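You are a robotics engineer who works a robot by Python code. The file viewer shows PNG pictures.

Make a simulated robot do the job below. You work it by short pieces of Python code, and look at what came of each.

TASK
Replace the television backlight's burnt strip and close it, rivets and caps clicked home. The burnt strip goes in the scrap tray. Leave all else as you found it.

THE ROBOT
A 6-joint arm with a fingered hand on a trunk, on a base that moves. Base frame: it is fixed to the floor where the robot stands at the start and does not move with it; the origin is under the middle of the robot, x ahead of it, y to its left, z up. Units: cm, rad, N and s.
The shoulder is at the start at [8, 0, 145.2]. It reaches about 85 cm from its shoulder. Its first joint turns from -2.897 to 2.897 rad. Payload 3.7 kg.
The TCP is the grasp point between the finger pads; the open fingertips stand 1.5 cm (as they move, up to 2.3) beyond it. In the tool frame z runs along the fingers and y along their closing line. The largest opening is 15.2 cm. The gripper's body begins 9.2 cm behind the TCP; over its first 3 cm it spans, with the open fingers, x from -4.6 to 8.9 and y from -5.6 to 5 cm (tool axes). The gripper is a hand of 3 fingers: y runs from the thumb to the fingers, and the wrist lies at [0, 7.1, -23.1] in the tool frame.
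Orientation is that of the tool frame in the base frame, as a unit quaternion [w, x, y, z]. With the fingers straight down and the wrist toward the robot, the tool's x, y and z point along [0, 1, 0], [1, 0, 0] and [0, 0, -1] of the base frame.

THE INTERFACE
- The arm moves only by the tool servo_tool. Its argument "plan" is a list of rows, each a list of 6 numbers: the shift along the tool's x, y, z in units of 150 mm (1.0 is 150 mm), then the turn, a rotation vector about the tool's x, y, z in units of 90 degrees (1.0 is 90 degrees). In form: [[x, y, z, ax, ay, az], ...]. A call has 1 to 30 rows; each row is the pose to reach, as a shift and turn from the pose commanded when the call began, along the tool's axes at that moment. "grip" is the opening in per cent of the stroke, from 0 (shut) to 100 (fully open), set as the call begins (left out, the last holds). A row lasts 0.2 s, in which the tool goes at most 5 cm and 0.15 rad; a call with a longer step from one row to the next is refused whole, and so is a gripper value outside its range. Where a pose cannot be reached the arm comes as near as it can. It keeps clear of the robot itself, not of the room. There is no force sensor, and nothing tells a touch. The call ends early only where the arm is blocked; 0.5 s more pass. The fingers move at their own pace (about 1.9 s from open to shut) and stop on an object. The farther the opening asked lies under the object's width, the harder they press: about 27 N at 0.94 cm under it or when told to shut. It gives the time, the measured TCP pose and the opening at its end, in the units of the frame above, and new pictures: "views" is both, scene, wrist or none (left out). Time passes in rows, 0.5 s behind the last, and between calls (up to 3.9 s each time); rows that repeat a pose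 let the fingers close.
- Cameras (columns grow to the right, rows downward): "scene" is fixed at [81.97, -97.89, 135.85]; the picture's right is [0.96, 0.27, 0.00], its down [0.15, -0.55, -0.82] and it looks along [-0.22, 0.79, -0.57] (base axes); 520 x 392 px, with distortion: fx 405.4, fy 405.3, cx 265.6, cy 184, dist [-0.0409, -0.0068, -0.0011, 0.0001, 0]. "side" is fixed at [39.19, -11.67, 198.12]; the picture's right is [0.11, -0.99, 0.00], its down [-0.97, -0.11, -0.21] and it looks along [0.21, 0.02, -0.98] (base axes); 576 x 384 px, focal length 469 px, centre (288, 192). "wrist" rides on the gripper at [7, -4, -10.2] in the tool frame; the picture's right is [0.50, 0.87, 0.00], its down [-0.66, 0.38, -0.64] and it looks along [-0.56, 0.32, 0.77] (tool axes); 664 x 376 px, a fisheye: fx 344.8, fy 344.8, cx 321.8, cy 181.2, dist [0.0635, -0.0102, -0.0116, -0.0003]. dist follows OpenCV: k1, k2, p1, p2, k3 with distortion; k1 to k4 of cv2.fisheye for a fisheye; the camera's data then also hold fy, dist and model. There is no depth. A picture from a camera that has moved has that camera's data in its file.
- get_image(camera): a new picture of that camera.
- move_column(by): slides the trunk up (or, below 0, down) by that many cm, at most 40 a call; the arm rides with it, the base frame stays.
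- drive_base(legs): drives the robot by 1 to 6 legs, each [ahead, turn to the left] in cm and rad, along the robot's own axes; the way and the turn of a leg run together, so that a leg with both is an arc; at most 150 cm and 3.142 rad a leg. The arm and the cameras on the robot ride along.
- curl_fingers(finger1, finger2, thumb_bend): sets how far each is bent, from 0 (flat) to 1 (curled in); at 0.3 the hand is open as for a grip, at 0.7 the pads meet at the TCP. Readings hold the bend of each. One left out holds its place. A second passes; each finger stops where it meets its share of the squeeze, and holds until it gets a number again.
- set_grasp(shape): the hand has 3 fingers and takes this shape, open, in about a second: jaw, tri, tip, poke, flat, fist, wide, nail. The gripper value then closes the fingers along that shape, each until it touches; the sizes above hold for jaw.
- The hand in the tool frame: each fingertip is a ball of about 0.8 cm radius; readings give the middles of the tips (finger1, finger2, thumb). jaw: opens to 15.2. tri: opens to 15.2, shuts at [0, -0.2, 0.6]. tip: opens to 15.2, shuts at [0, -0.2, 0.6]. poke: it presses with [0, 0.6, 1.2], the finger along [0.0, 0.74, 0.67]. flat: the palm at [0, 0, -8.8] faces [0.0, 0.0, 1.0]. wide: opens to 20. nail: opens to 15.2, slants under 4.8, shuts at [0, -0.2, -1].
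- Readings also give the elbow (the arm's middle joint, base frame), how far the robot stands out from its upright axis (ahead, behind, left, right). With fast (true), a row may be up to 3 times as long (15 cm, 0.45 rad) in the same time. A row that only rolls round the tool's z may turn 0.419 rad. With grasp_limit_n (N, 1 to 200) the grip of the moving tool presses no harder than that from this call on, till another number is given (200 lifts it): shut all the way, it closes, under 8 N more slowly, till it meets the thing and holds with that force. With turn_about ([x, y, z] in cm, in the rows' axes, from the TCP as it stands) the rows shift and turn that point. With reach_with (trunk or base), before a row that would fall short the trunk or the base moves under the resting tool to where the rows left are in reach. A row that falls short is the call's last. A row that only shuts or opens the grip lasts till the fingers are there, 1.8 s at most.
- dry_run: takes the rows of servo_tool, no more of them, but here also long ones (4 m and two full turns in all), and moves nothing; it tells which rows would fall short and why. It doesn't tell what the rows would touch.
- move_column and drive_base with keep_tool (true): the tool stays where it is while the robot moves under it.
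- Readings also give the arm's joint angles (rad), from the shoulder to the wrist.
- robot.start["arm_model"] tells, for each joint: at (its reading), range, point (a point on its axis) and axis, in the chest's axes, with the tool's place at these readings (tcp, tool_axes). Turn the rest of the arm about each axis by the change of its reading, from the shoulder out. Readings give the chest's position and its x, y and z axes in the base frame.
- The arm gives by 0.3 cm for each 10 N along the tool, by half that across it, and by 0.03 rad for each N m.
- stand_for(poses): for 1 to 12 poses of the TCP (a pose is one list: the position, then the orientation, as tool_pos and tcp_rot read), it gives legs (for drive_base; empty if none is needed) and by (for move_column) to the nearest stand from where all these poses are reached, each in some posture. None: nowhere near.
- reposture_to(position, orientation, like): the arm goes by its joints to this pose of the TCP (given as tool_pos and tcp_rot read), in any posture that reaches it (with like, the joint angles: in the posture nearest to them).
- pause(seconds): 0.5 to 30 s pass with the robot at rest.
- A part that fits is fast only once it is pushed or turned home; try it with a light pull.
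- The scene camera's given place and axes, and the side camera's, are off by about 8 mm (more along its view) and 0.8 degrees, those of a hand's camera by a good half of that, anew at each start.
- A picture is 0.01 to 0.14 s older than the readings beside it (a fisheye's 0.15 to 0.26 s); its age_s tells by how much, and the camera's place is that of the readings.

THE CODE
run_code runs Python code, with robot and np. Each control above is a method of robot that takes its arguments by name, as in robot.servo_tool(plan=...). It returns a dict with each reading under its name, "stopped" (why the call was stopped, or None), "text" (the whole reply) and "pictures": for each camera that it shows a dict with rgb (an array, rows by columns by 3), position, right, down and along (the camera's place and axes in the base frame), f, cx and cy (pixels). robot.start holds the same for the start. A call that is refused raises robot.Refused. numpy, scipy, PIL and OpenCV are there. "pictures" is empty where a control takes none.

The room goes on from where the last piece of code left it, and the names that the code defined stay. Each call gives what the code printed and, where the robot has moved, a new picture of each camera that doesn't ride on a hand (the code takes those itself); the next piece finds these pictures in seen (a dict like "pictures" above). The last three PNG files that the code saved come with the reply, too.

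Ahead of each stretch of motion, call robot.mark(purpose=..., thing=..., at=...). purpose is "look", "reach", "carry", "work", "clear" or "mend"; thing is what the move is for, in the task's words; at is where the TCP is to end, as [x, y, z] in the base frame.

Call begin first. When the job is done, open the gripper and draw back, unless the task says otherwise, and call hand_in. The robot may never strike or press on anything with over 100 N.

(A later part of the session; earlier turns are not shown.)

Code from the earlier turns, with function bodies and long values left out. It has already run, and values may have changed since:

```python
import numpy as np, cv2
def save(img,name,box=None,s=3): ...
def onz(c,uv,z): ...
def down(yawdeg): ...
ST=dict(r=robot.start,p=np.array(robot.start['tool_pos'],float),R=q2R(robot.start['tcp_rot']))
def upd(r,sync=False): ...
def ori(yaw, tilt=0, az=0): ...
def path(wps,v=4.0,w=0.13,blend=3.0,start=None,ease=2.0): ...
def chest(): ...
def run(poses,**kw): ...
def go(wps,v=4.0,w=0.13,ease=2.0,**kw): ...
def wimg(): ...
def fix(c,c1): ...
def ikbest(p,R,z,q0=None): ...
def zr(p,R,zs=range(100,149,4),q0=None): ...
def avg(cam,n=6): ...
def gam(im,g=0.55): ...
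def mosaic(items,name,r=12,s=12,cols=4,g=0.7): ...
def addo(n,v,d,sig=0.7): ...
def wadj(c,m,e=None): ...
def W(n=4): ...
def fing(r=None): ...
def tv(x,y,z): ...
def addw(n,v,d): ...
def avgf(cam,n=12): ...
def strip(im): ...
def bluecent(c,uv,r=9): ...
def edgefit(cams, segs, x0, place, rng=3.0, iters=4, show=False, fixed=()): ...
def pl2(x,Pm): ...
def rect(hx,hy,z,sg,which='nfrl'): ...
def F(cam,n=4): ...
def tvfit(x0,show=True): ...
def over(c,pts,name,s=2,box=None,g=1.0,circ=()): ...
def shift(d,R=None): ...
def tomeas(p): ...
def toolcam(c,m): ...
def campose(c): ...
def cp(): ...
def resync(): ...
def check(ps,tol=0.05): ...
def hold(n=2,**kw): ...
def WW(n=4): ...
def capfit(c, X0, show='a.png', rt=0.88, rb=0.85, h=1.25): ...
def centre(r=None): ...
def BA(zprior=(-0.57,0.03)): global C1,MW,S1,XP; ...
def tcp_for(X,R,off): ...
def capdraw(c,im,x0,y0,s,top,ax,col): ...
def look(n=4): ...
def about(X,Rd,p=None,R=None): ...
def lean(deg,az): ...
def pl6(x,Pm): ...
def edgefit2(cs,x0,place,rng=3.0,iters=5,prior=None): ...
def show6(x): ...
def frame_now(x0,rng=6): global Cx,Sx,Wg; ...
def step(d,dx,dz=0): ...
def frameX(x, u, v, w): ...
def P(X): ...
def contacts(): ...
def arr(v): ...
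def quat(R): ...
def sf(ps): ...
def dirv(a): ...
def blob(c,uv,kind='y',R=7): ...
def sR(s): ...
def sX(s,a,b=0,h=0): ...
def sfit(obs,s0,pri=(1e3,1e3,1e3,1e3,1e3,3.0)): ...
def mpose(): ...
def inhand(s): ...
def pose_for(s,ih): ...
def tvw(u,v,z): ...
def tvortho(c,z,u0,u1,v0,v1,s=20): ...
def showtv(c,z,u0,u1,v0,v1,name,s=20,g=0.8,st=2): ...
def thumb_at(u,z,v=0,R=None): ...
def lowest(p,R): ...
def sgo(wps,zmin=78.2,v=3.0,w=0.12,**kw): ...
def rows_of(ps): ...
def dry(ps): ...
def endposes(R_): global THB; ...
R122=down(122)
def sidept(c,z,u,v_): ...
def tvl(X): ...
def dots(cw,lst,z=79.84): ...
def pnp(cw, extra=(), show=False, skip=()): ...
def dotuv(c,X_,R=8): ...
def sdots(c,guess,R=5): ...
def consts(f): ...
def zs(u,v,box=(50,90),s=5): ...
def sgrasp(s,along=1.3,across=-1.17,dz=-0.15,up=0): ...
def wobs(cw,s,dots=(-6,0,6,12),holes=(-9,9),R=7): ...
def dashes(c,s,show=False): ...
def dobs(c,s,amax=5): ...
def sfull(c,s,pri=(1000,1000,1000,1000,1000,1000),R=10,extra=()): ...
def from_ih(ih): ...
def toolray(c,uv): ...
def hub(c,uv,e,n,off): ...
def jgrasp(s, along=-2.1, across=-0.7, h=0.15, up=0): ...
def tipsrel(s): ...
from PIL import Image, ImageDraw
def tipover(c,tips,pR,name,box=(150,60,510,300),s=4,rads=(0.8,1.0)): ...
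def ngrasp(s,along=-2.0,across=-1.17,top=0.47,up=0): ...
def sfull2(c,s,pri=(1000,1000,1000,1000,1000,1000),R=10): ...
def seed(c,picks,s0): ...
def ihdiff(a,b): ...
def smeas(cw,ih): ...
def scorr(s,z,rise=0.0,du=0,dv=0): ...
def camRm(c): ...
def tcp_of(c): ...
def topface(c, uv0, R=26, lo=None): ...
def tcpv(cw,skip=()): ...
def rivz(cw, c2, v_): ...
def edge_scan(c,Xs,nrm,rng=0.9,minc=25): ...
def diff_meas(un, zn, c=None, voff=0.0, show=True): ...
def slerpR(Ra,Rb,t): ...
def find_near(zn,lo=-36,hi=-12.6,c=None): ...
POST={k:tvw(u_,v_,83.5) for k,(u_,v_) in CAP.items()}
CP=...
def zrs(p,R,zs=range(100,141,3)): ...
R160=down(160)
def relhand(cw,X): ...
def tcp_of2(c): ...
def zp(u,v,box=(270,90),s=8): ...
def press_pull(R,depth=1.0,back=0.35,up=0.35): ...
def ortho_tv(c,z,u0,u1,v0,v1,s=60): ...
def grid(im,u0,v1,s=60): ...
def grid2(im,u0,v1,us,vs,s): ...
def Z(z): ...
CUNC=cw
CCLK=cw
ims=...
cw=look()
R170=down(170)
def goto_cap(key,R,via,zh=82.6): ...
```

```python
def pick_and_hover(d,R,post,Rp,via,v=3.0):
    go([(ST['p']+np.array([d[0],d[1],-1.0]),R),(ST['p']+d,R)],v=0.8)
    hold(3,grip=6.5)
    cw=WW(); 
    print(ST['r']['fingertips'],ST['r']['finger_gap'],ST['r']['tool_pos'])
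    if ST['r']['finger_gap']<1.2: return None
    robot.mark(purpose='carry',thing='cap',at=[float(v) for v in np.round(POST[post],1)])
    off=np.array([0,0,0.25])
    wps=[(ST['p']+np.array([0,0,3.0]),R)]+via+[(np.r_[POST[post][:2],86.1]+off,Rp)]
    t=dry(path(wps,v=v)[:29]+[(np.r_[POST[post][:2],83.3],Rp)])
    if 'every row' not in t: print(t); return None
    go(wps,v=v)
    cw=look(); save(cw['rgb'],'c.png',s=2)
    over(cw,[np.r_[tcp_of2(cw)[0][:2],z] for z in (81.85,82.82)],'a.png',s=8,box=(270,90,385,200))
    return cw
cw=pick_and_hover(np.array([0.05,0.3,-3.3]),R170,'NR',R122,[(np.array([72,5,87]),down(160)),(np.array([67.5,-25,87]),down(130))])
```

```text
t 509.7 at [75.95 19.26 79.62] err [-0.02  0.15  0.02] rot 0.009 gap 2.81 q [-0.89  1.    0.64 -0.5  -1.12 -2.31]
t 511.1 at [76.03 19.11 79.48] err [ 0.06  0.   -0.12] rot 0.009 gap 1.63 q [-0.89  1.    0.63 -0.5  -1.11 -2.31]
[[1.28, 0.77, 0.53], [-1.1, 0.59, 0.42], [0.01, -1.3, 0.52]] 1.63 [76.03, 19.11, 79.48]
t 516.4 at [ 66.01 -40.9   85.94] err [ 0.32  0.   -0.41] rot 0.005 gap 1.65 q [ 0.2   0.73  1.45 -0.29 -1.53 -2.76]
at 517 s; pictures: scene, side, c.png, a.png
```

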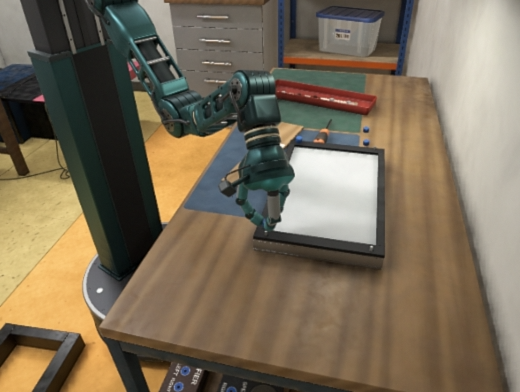

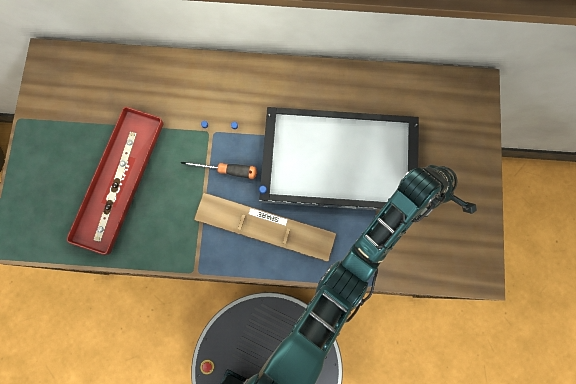

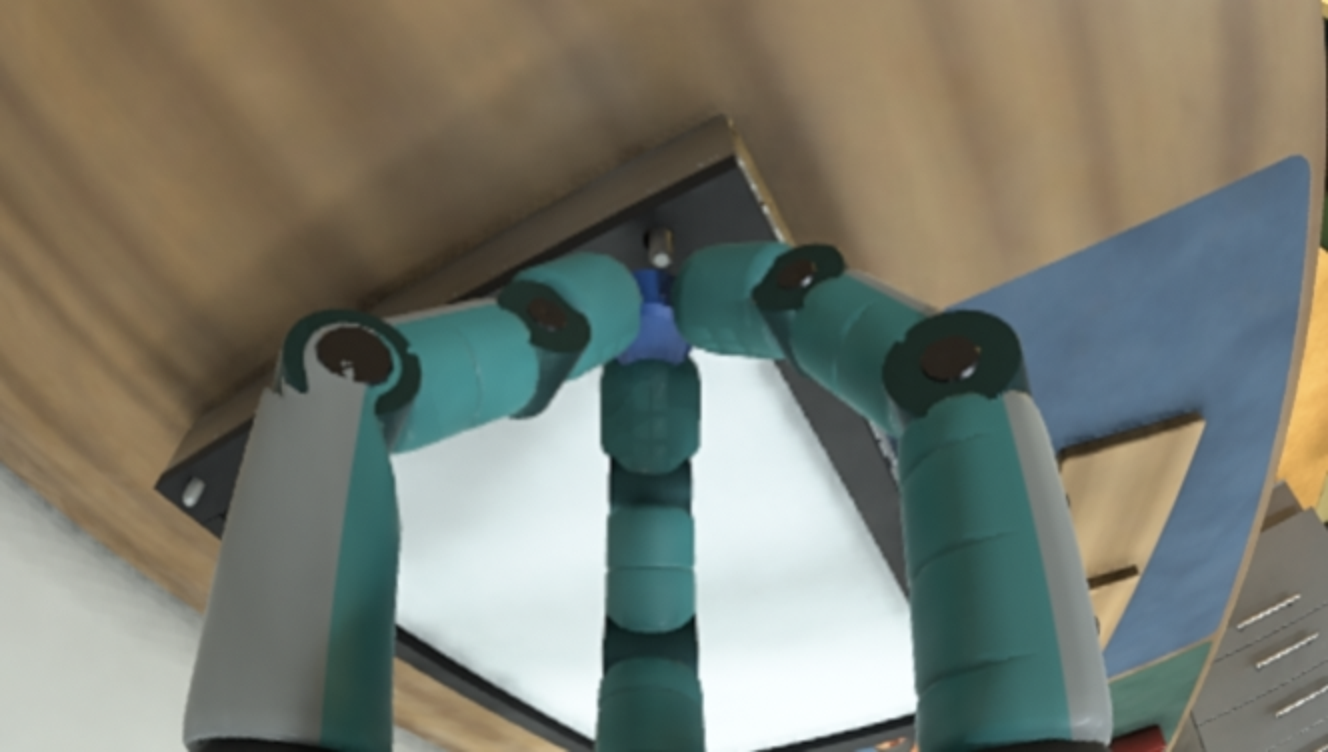

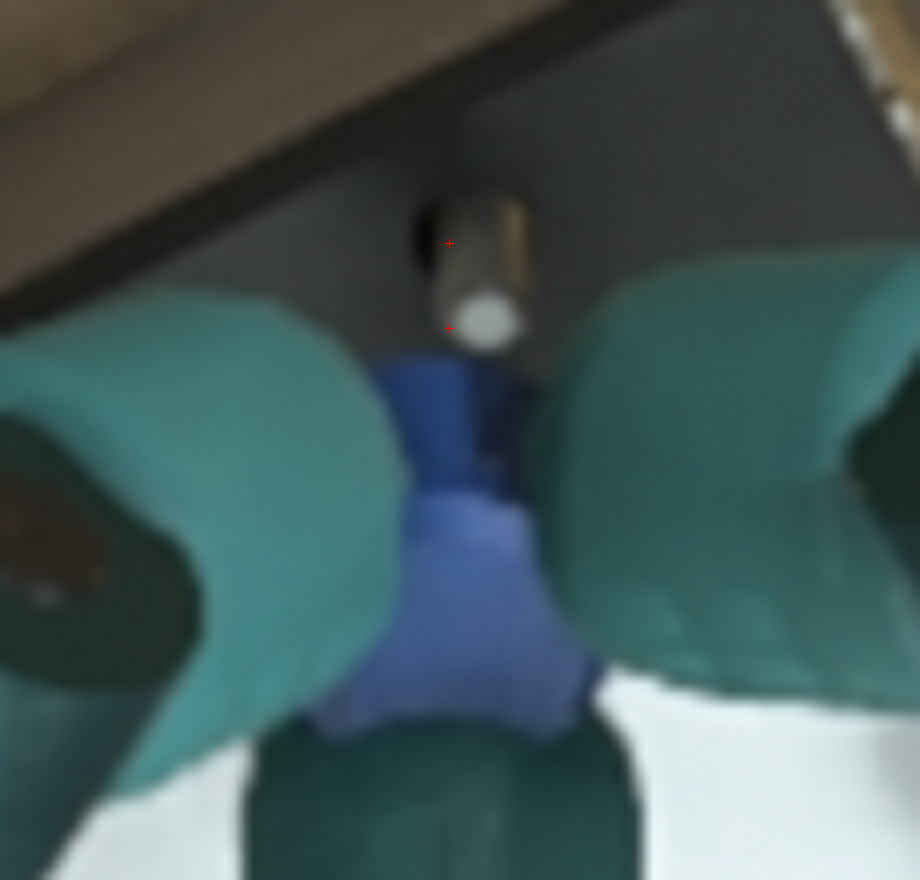

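```python
def onto_post(cw,base,tip,R,drop=0.0,capoff=(0,0,0)):
    Xb=np.ravel(onz(cw,zp(*base),81.87)); Xt=np.ravel(onz(cw,zp(*tip),82.82)); pt_,Rt_=tcp_of2(cw)
    tg=(Xb+Xt)/2; capc=pt_+Rt_@(np.array([0,0,1.2])+np.array(capoff))
    d=np.r_[tg[:2]-capc[:2],83.14+0.48+0.15+drop-pt_[2]]; print(np.round(Xb,2),np.round(Xt,2),np.round(pt_,2),'d',np.round(d,2))
    robot.mark(purpose='work',thing='cap',at=[float(v) for v in np.round(np.r_[tg[:2],83.6],1)])
    p0=ST['p'].copy()
    go([(p0+np.array([d[0],d[1],-0.7]),R),(p0+d,R)],v=0.4)
    c=look(); save(c['rgb'],'a.png',box=(220,80,440,260),s=5)
    print(np.round(tcp_of2(c)[0],2),ST['r']['chest axes'][2],ST['r']['fingertips'])
    return c
cw=onto_post(cw,(480,240),(486,322),R122,drop=0.1,capoff=(0.04,-0.02,0))
```

```text
[ 65.92 -40.92  81.87] [ 65.9  -40.91  82.82] [ 66.1  -40.97  85.88] d [-0.17  0.09 -2.01]
t 518.8 at [ 65.77 -40.89  83.95] err [ 0.26 -0.08 -0.39] rot 0.005 gap 1.65 q [ 0.21  0.7   1.44 -0.29 -1.49 -2.75]
[ 65.69 -40.94  83.9 ] [0.0, 0.0, 1.0] [[1.19, 0.58, 0.37], [-0.94, 0.63, 0.41], [0.07, -1.15, 0.37]]
at 519 s; pictures: scene, side, a.png
```

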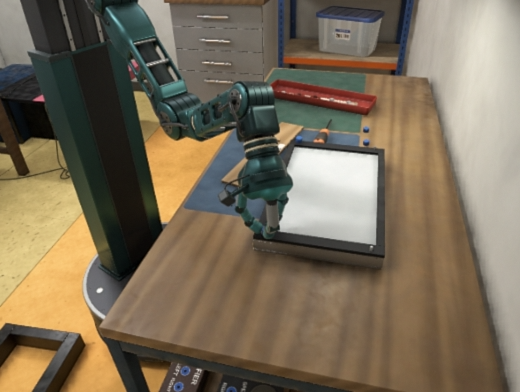

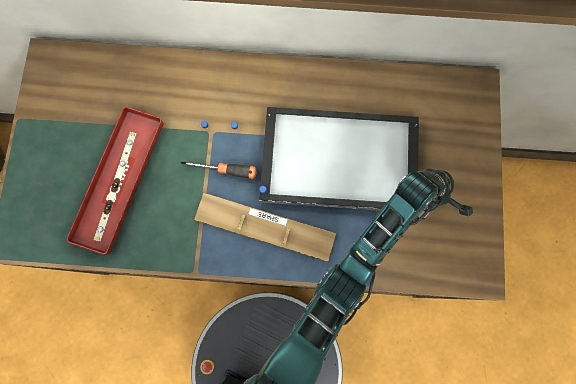

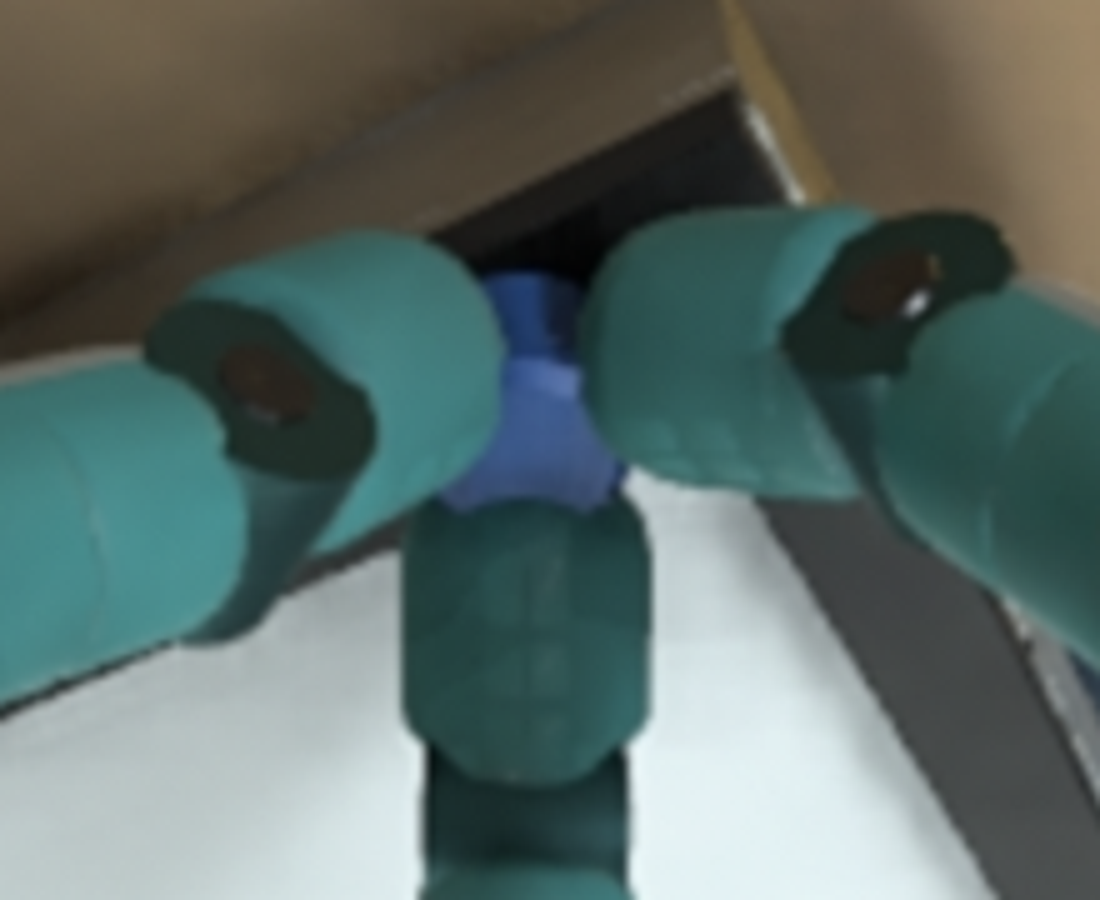

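```python
pN=ST['p'].copy()
go([(pN+np.array([0,0,-1.5]),R122)],v=0.3)
cw=look(); save(cw['rgb'],'a.png',box=(220,80,440,260),s=5)
print('pressed',np.round(tcp_of2(cw)[0],2),ST['r']['chest axes'][2],ST['r']['fingertips'])
```

```text
t 521.2 at [ 65.86 -40.84  83.25] err [ 0.35 -0.03  0.41] rot 0.015 gap 1.67 q [ 0.21  0.69  1.42 -0.29 -1.46 -2.74]
pressed [ 65.71 -40.89  83.33] [-0.0018, 0.0012, 1.0] [[1.19, 0.58, 0.37], [-0.94, 0.63, 0.41], [0.07, -1.15, 0.37]]
at 522 s; pictures: scene, side, a.png
```

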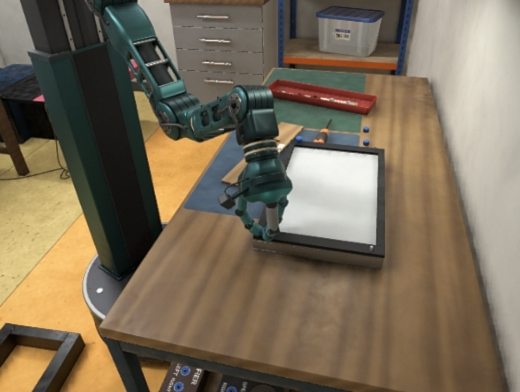

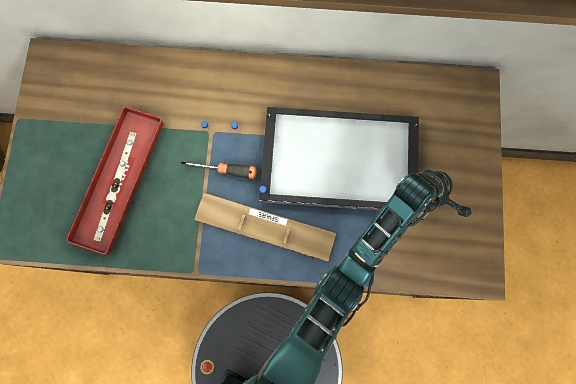

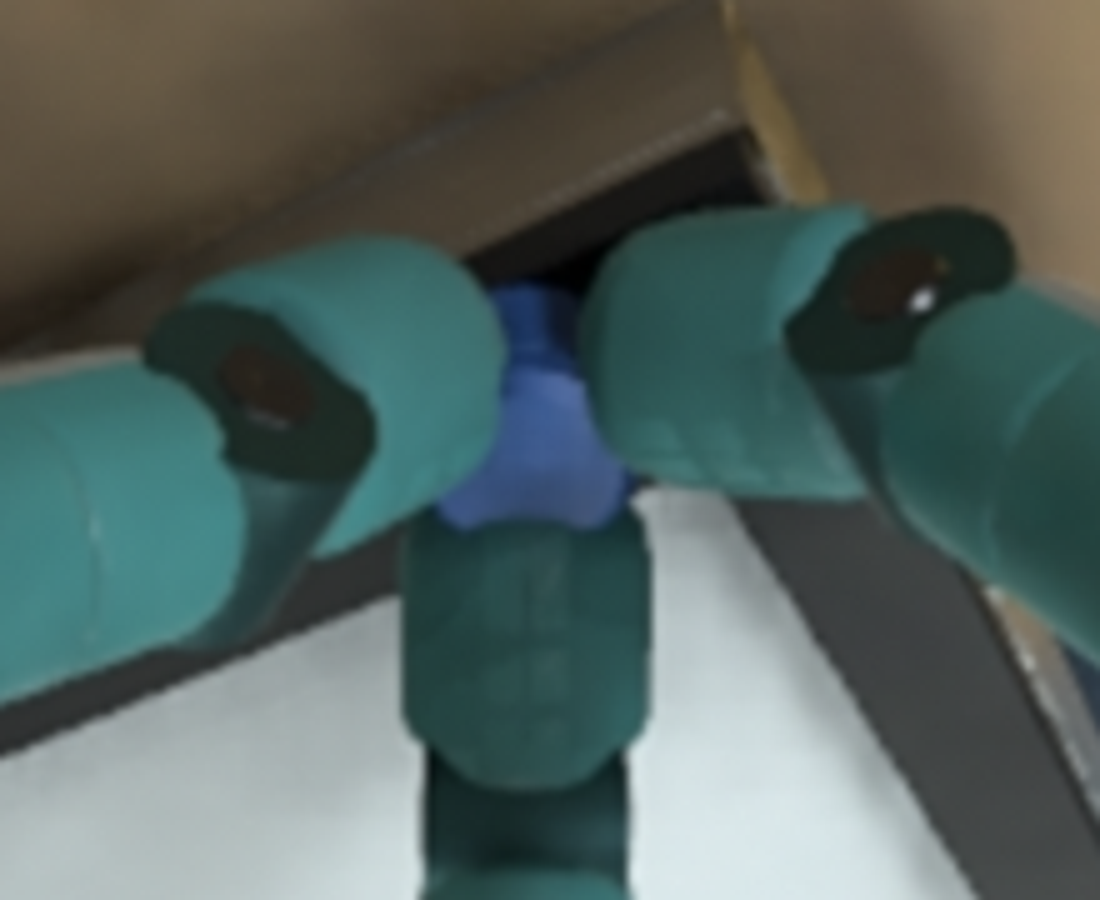

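```python
go([(pN+np.array([0,0,-0.6]),R122)],v=0.35,grip=6.5,grasp_limit_n=2)
cw=WW(); 
go([(pN+np.array([0,0,0.1]),R122)],v=0.2)
cw=look(); save(cw['rgb'],'b.png',box=(220,80,440,260),s=5)
print('pulled',np.round(tcp_of2(cw)[0],2),ST['r']['chest axes'][2],ST['r']['fingertips'])
```

```text
t 523.0 at [ 65.78 -40.79  83.26] err [ 0.27  0.02 -0.48] rot 0.007 gap 1.73 q [ 0.21  0.69  1.43 -0.29 -1.47 -2.75]
t 524.3 at [ 65.75 -40.83  84.05] err [ 0.24 -0.02 -0.39] rot 0.007 gap 1.72 q [ 0.21  0.7   1.44 -0.29 -1.49 -2.75]
pulled [ 65.71 -40.81  84.  ] [0.0, 0.0, 1.0] [[1.3, 0.83, 0.49], [-1.21, 0.74, 0.56], [-0.02, -1.48, 0.49]]
at 525 s; pictures: scene, side, b.png
```

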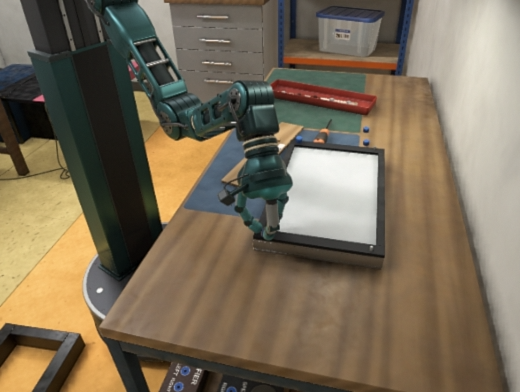

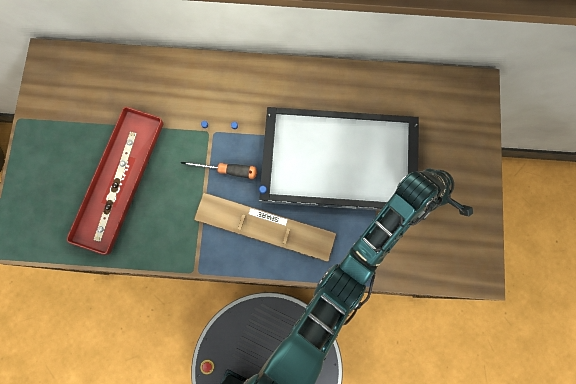

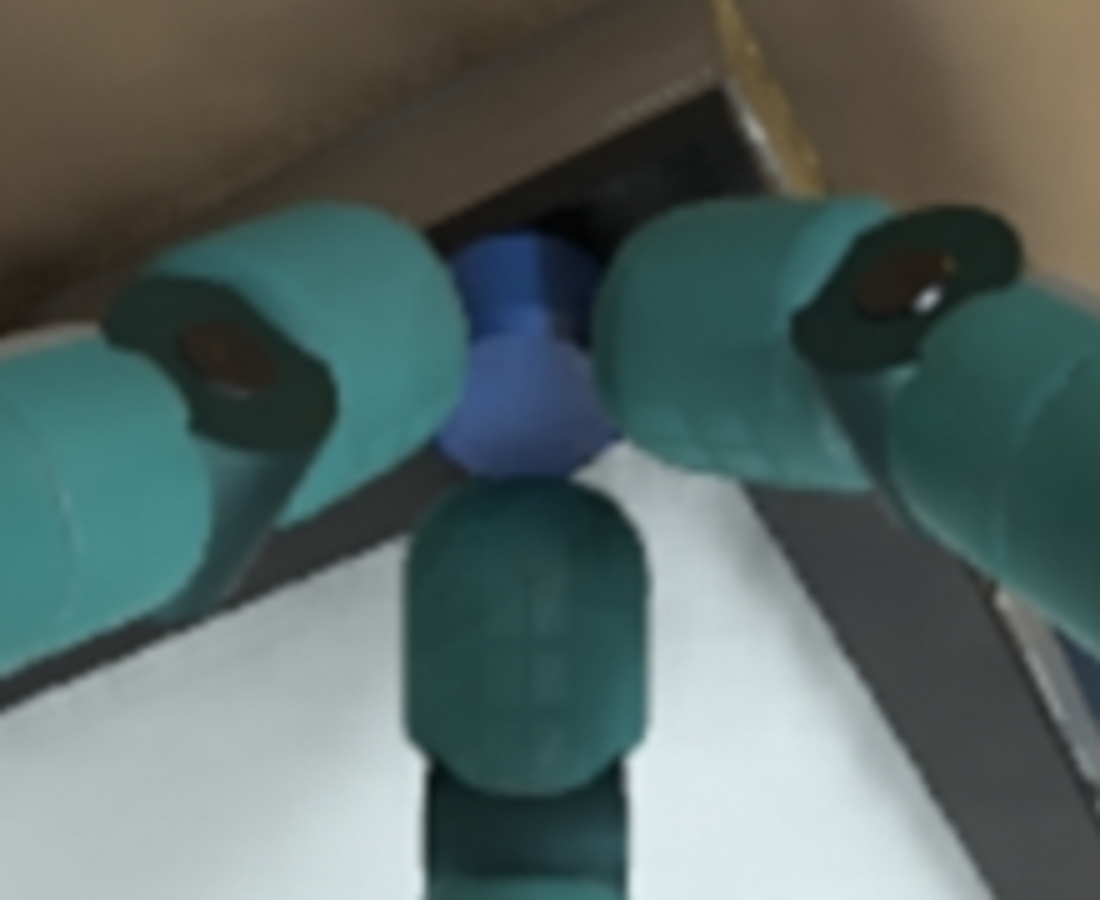

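```python
wps=[(ST['p']+np.array([0,0,0.3]),R122),(ST['p']+np.array([0.3,0.8,3.0]),R122),(np.array([72,-18,89.5]),down(142)),(np.r_[CP['c'][:2],91.4],R170)]
t=dry(path(wps,v=3.0)); print(t)
if 'every row' in t:
    robot.mark(purpose='reach',thing='cap',at=[82.0,7.4,79.5])
    go(wps,v=3.0,grip=19,grasp_limit_n=200)
    Rkeep=ST['R'].copy()
    r=robot.move_column(by=-8.7); upd(r,True); ST['R']=Rkeep
    print(r['tool_pos'],r['chest position'])
    cw=look(); save(cw['rgb'],'c.png',s=2)
    X=capfit(cw,CP['c'],'a.png',rt=.9,rb=.88); print('rel',np.round(np.array(X)-tcp_of2(cw)[0],2),np.round(np.array(X)-mpose()[0],2))
```

```text
every row is in reach
fingertips at the last pose, as now bent (base frame): [[81.0, 6.3, 90.7], [81.5, 8.7, 90.7], [83.5, 7.2, 90.7]]
t 529.3 at [81.9   7.4  91.09] err [-0.07 -0.02 -0.31] rot 0.007 gap 2.82 q [-0.66  1.1   0.86 -0.31 -1.33 -2.67]
[82.01, 7.42, 82.59] [12.75, -7.08, 111.29]
cap [81.9   7.57 79.11] med 1.13 rel hand [-0.02  0.02 -3.35]
rel [-0.05  0.14 -3.37] [ 0.02  0.2  -3.41]
at 531 s; pictures: scene, side, c.png, a.png
```

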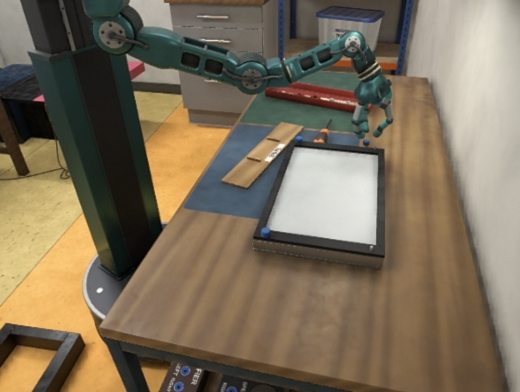

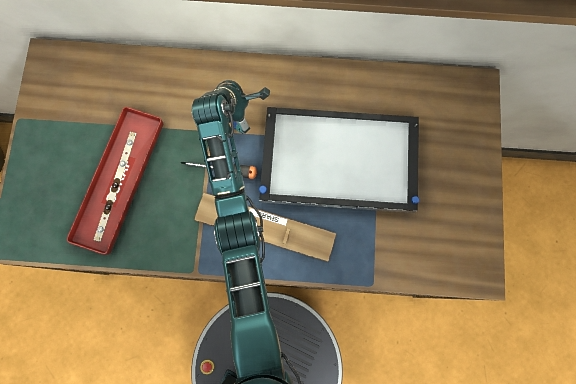

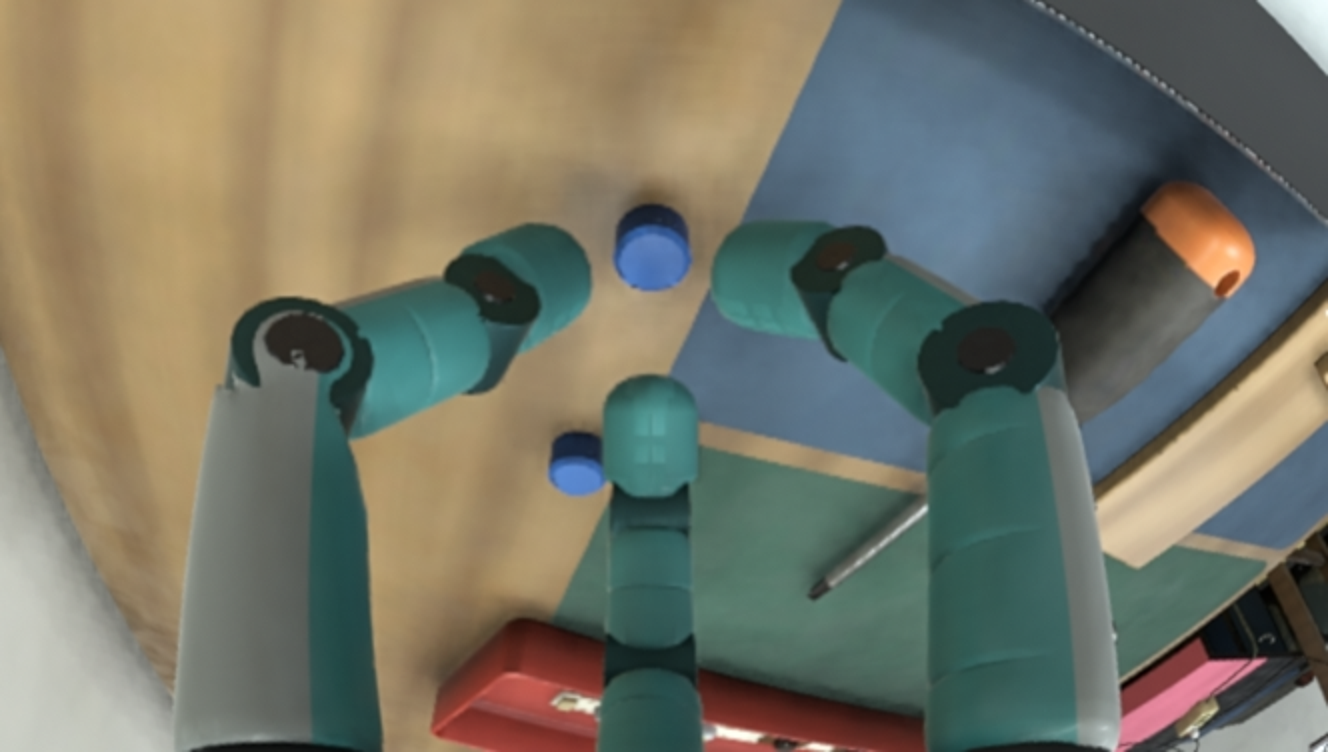

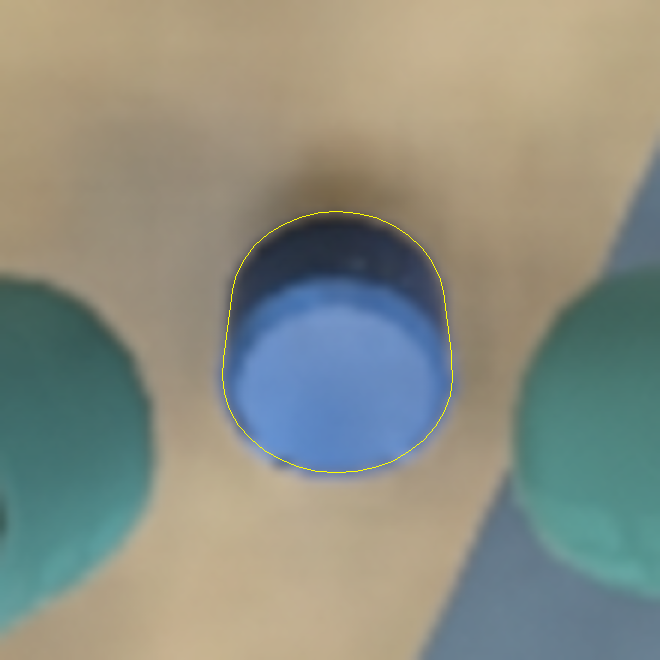

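```python
R165=down(165)
cw=pick_and_hover(np.array([-0.02,0.12,-3.03]),R170,'FL',R165,[(np.array([82.6,5,86.3]),R170)],v=2.0)
```

```text
t 532.7 at [81.94  7.64 79.45] err [-0.05  0.1  -0.11] rot 0.007 gap 2.83 q [-0.66  1.07  0.81 -0.32 -1.26 -2.65]
t 534.2 at [82.02  7.57 79.49] err [ 0.03  0.03 -0.07] rot 0.007 gap 1.5 q [-0.67  1.07  0.82 -0.33 -1.26 -2.65]
[[1.35, 0.78, 0.5], [-1.19, 0.74, 0.56], [-0.02, -1.29, 0.52]] 1.5 [82.02, 7.57, 79.49]
t 536.6 at [84.25 -1.78 86.09] err [-0.1   0.1  -0.26] rot 0.011 gap 1.49 q [-0.5   1.17  0.85 -0.27 -1.37 -2.75]
at 537 s; pictures: scene, side, c.png, a.png
```

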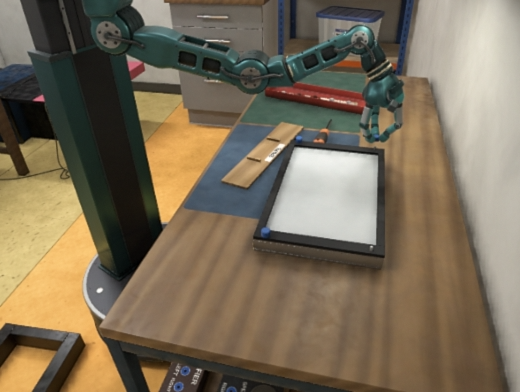

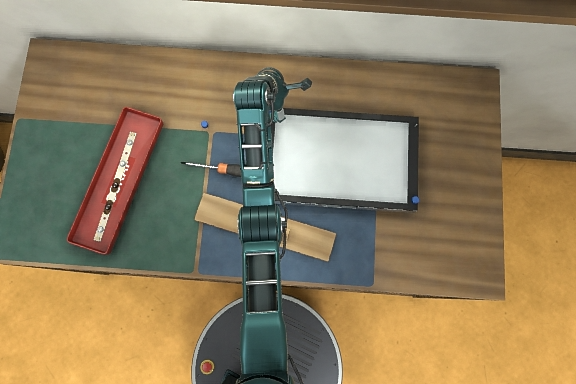

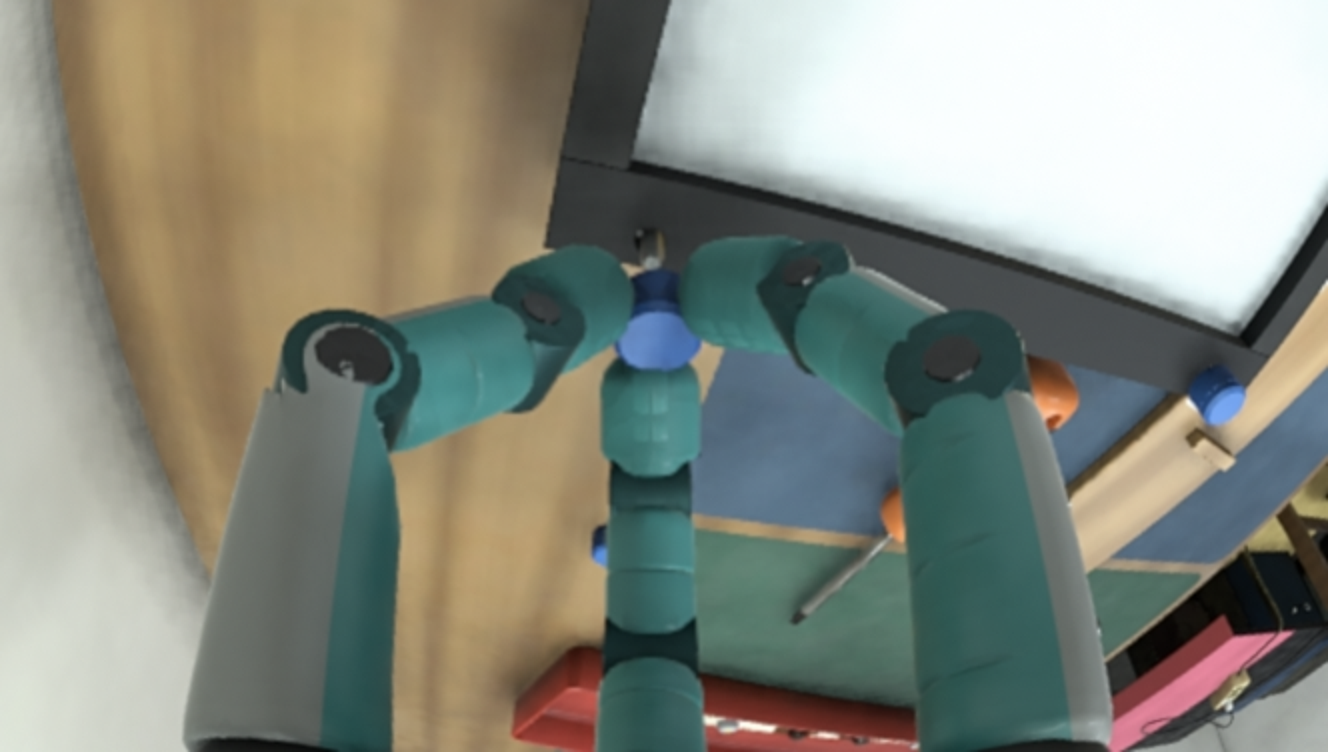

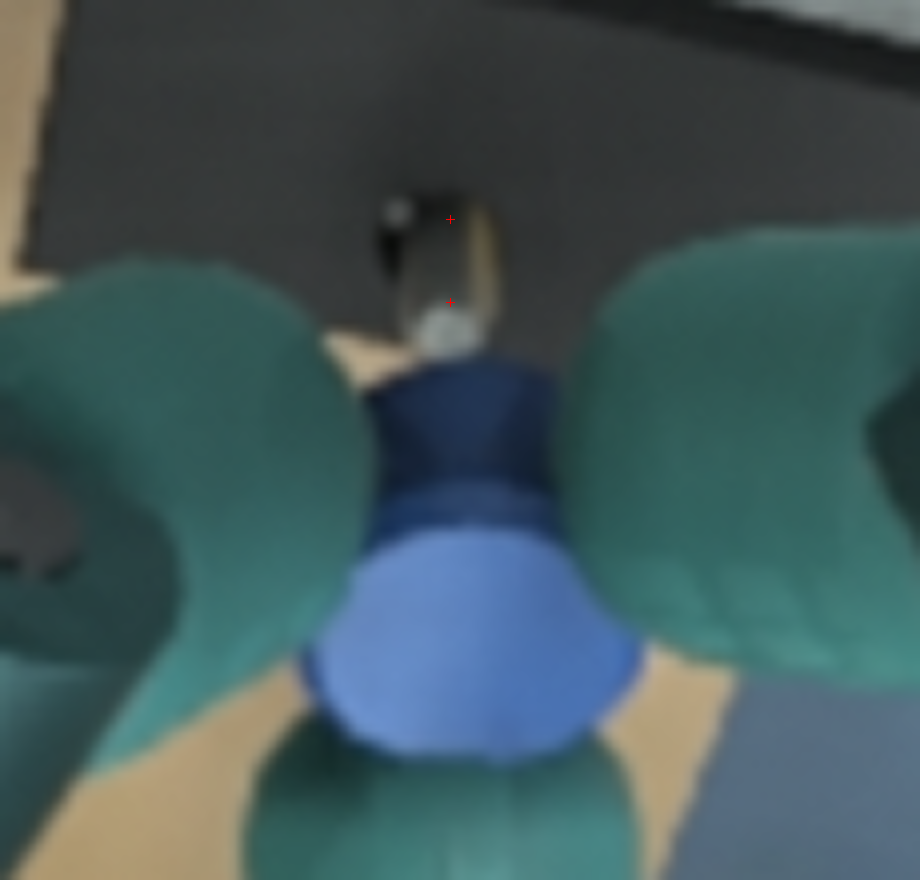

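```python
cw=onto_post(cw,(447,246),(448,333),R165,drop=0.0,capoff=(0.05,0.087,0))
```

```text
[84.44 -1.62 81.87] [84.43 -1.59 82.82] [84.47 -1.8  86.17] d [ 0.06  0.21 -2.4 ]
t 539.2 at [84.39 -1.6  83.8 ] err [-0.02  0.06 -0.15] rot 0.011 gap 1.56 q [-0.51  1.14  0.83 -0.27 -1.32 -2.74]
[84.59 -1.73 83.72] [0.0002, -0.0001, 1.0] [[1.35, 0.78, 0.5], [-1.19, 0.74, 0.56], [-0.02, -1.29, 0.52]]
at 540 s; pictures: scene, side, a.png
```

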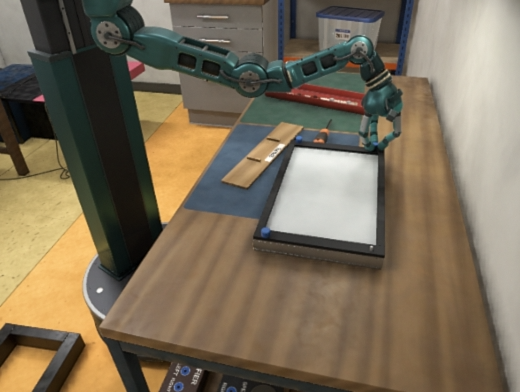

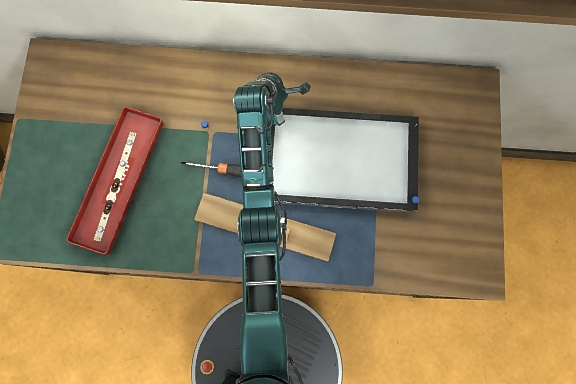

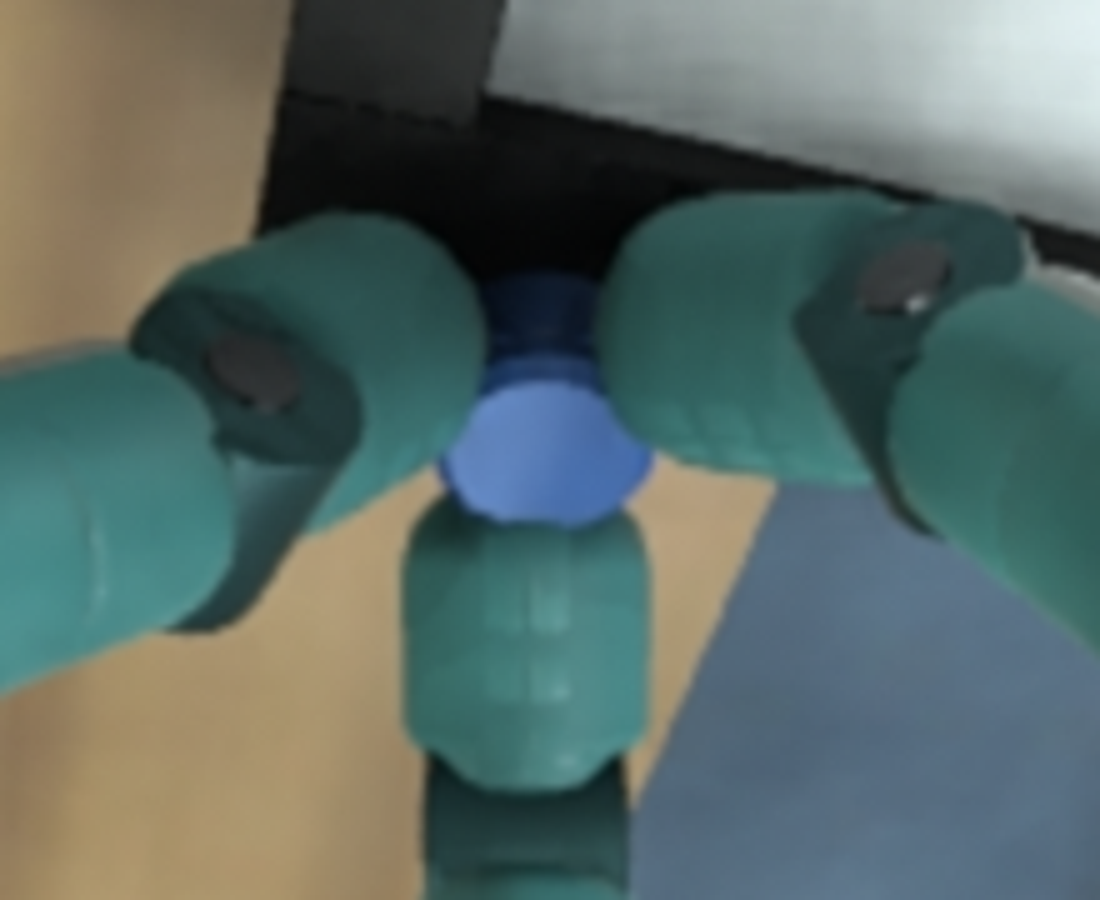

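```python
pN=ST['p'].copy()
go([(pN+np.array([0,0,-1.35]),R165)],v=0.25,grip=0)
cw=look(); save(cw['rgb'],'a.png',box=(220,80,440,260),s=5)
print('pressed',np.round(tcp_of2(cw)[0],2),ST['r']['chest axes'][2],ST['r']['fingertips'])
go([(pN+np.array([0,0,-0.45]),R165)],v=0.35,grip=6.5,grasp_limit_n=2)
hold(1)
go([(pN+np.array([0,0,0.3]),R165)],v=0.2)
cw=look(); save(cw['rgb'],'b.png',box=(220,80,440,260),s=5)
print('pulled',np.round(tcp_of2(cw)[0],2),ST['r']['chest axes'][2],ST['r']['fingertips'])
```

```text
t 541.8 at [84.41 -1.73 83.12] err [-0.   -0.07  0.52] rot 0.017 gap 1.7 q [-0.51  1.13  0.81 -0.28 -1.29 -2.73]
pressed [84.56 -1.72 83.29] [-0.0017, -0.0004, 1.0] [[1.35, 0.8, 0.36], [-1.1, 0.56, 0.49], [0.01, -1.1, 0.43]]
t 543.8 at [84.53 -1.7  83.43] err [ 0.12 -0.04 -0.07] rot 0.010 gap 1.66 q [-0.51  1.13  0.82 -0.27 -1.31 -2.73]
t 544.2 at [84.55 -1.7  83.47] err [ 0.14 -0.04 -0.03] rot 0.010 gap 1.59 q [-0.51  1.13  0.82 -0.27 -1.31 -2.73]
t 545.7 at [84.43 -1.75 84.05] err [ 0.02 -0.09 -0.2 ] rot 0.011 gap 1.7 q [-0.51  1.14  0.84 -0.27 -1.32 -2.74]
pulled [84.42 -1.63 84.11] [0.0001, 0.0, 1.0] [[1.44, 0.86, 0.61], [-1.37, 0.77, 0.5], [-0.03, -1.49, 0.62]]
at 546 s; pictures: scene, side, a.png, b.png
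```

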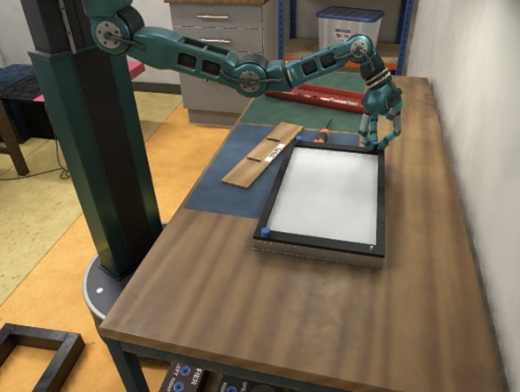

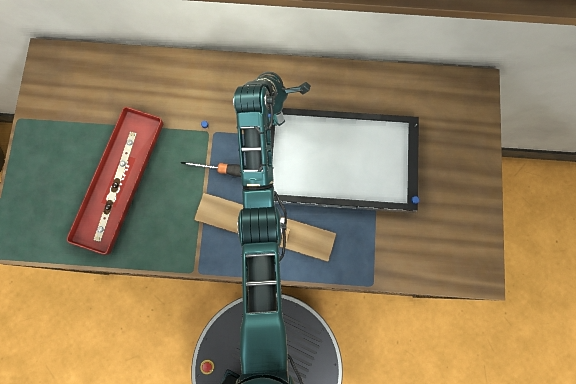

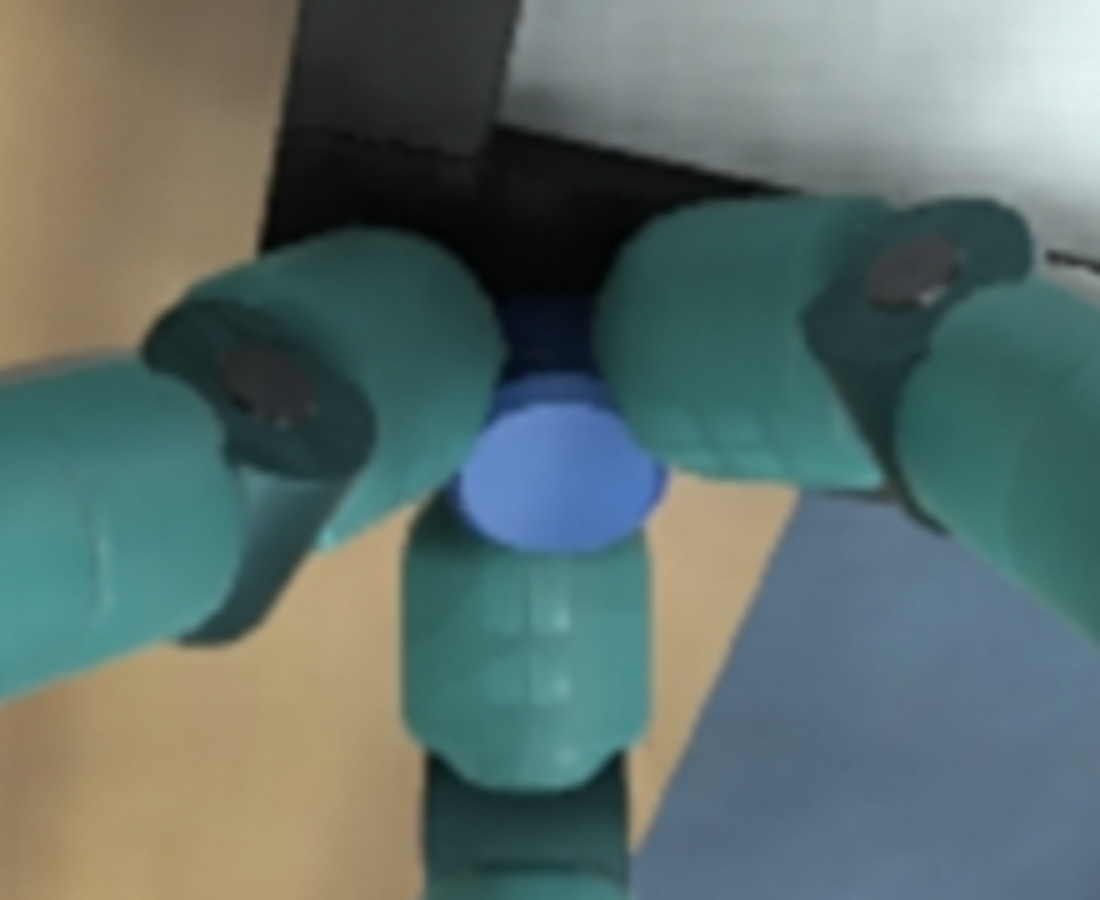

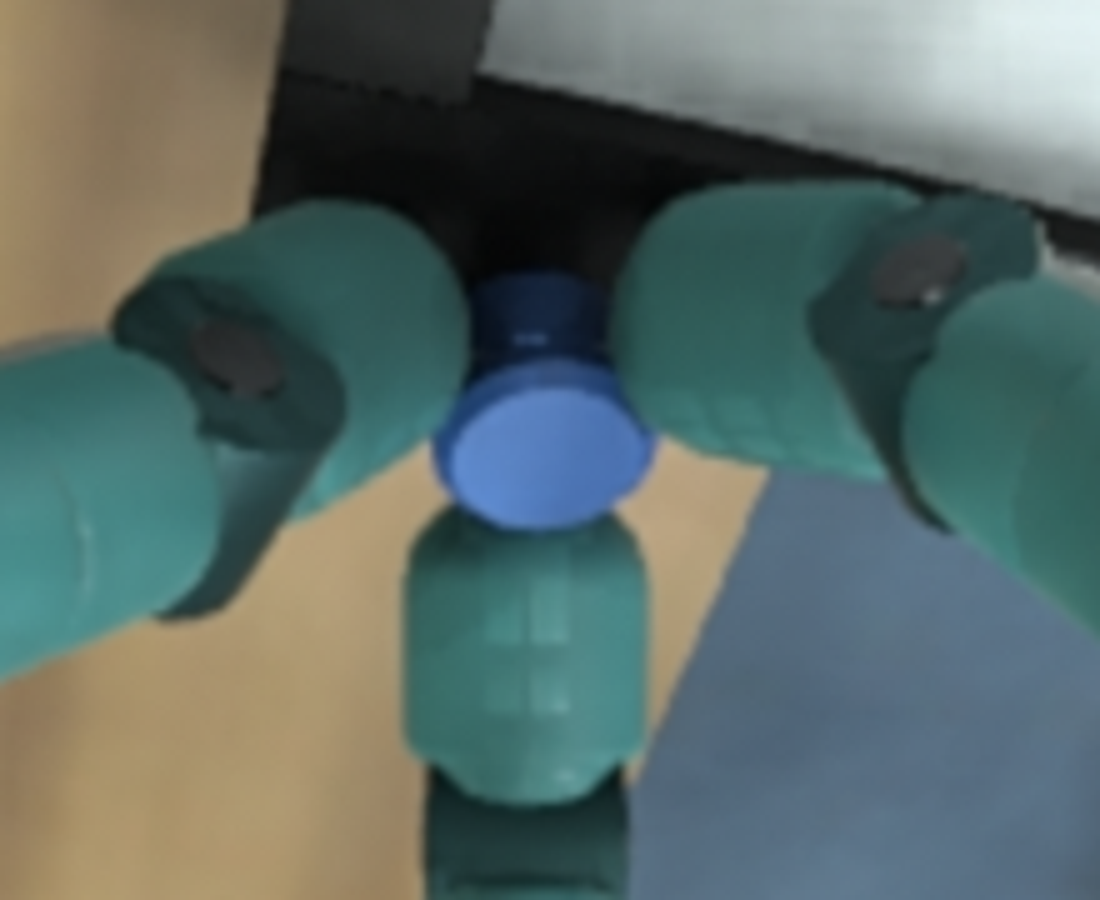

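```python
cw=WW(); save(cw['rgb'],'a.png',box=(220,80,440,260),s=5); save(cw['rgb'],'b.png',s=2)
print(tcp_of2(cw)[0], ST['r']['tool_pos'], ST['r']['finger_gap'], ST['r']['fingertips'])
```

```text
[84.42 -1.63 84.11] [84.44, -1.76, 84.06] 1.65 [[1.44, 0.86, 0.61], [-1.37, 0.77, 0.5], [-0.03, -1.49, 0.62]]
at 546 s; pictures: a.png, b.png
```

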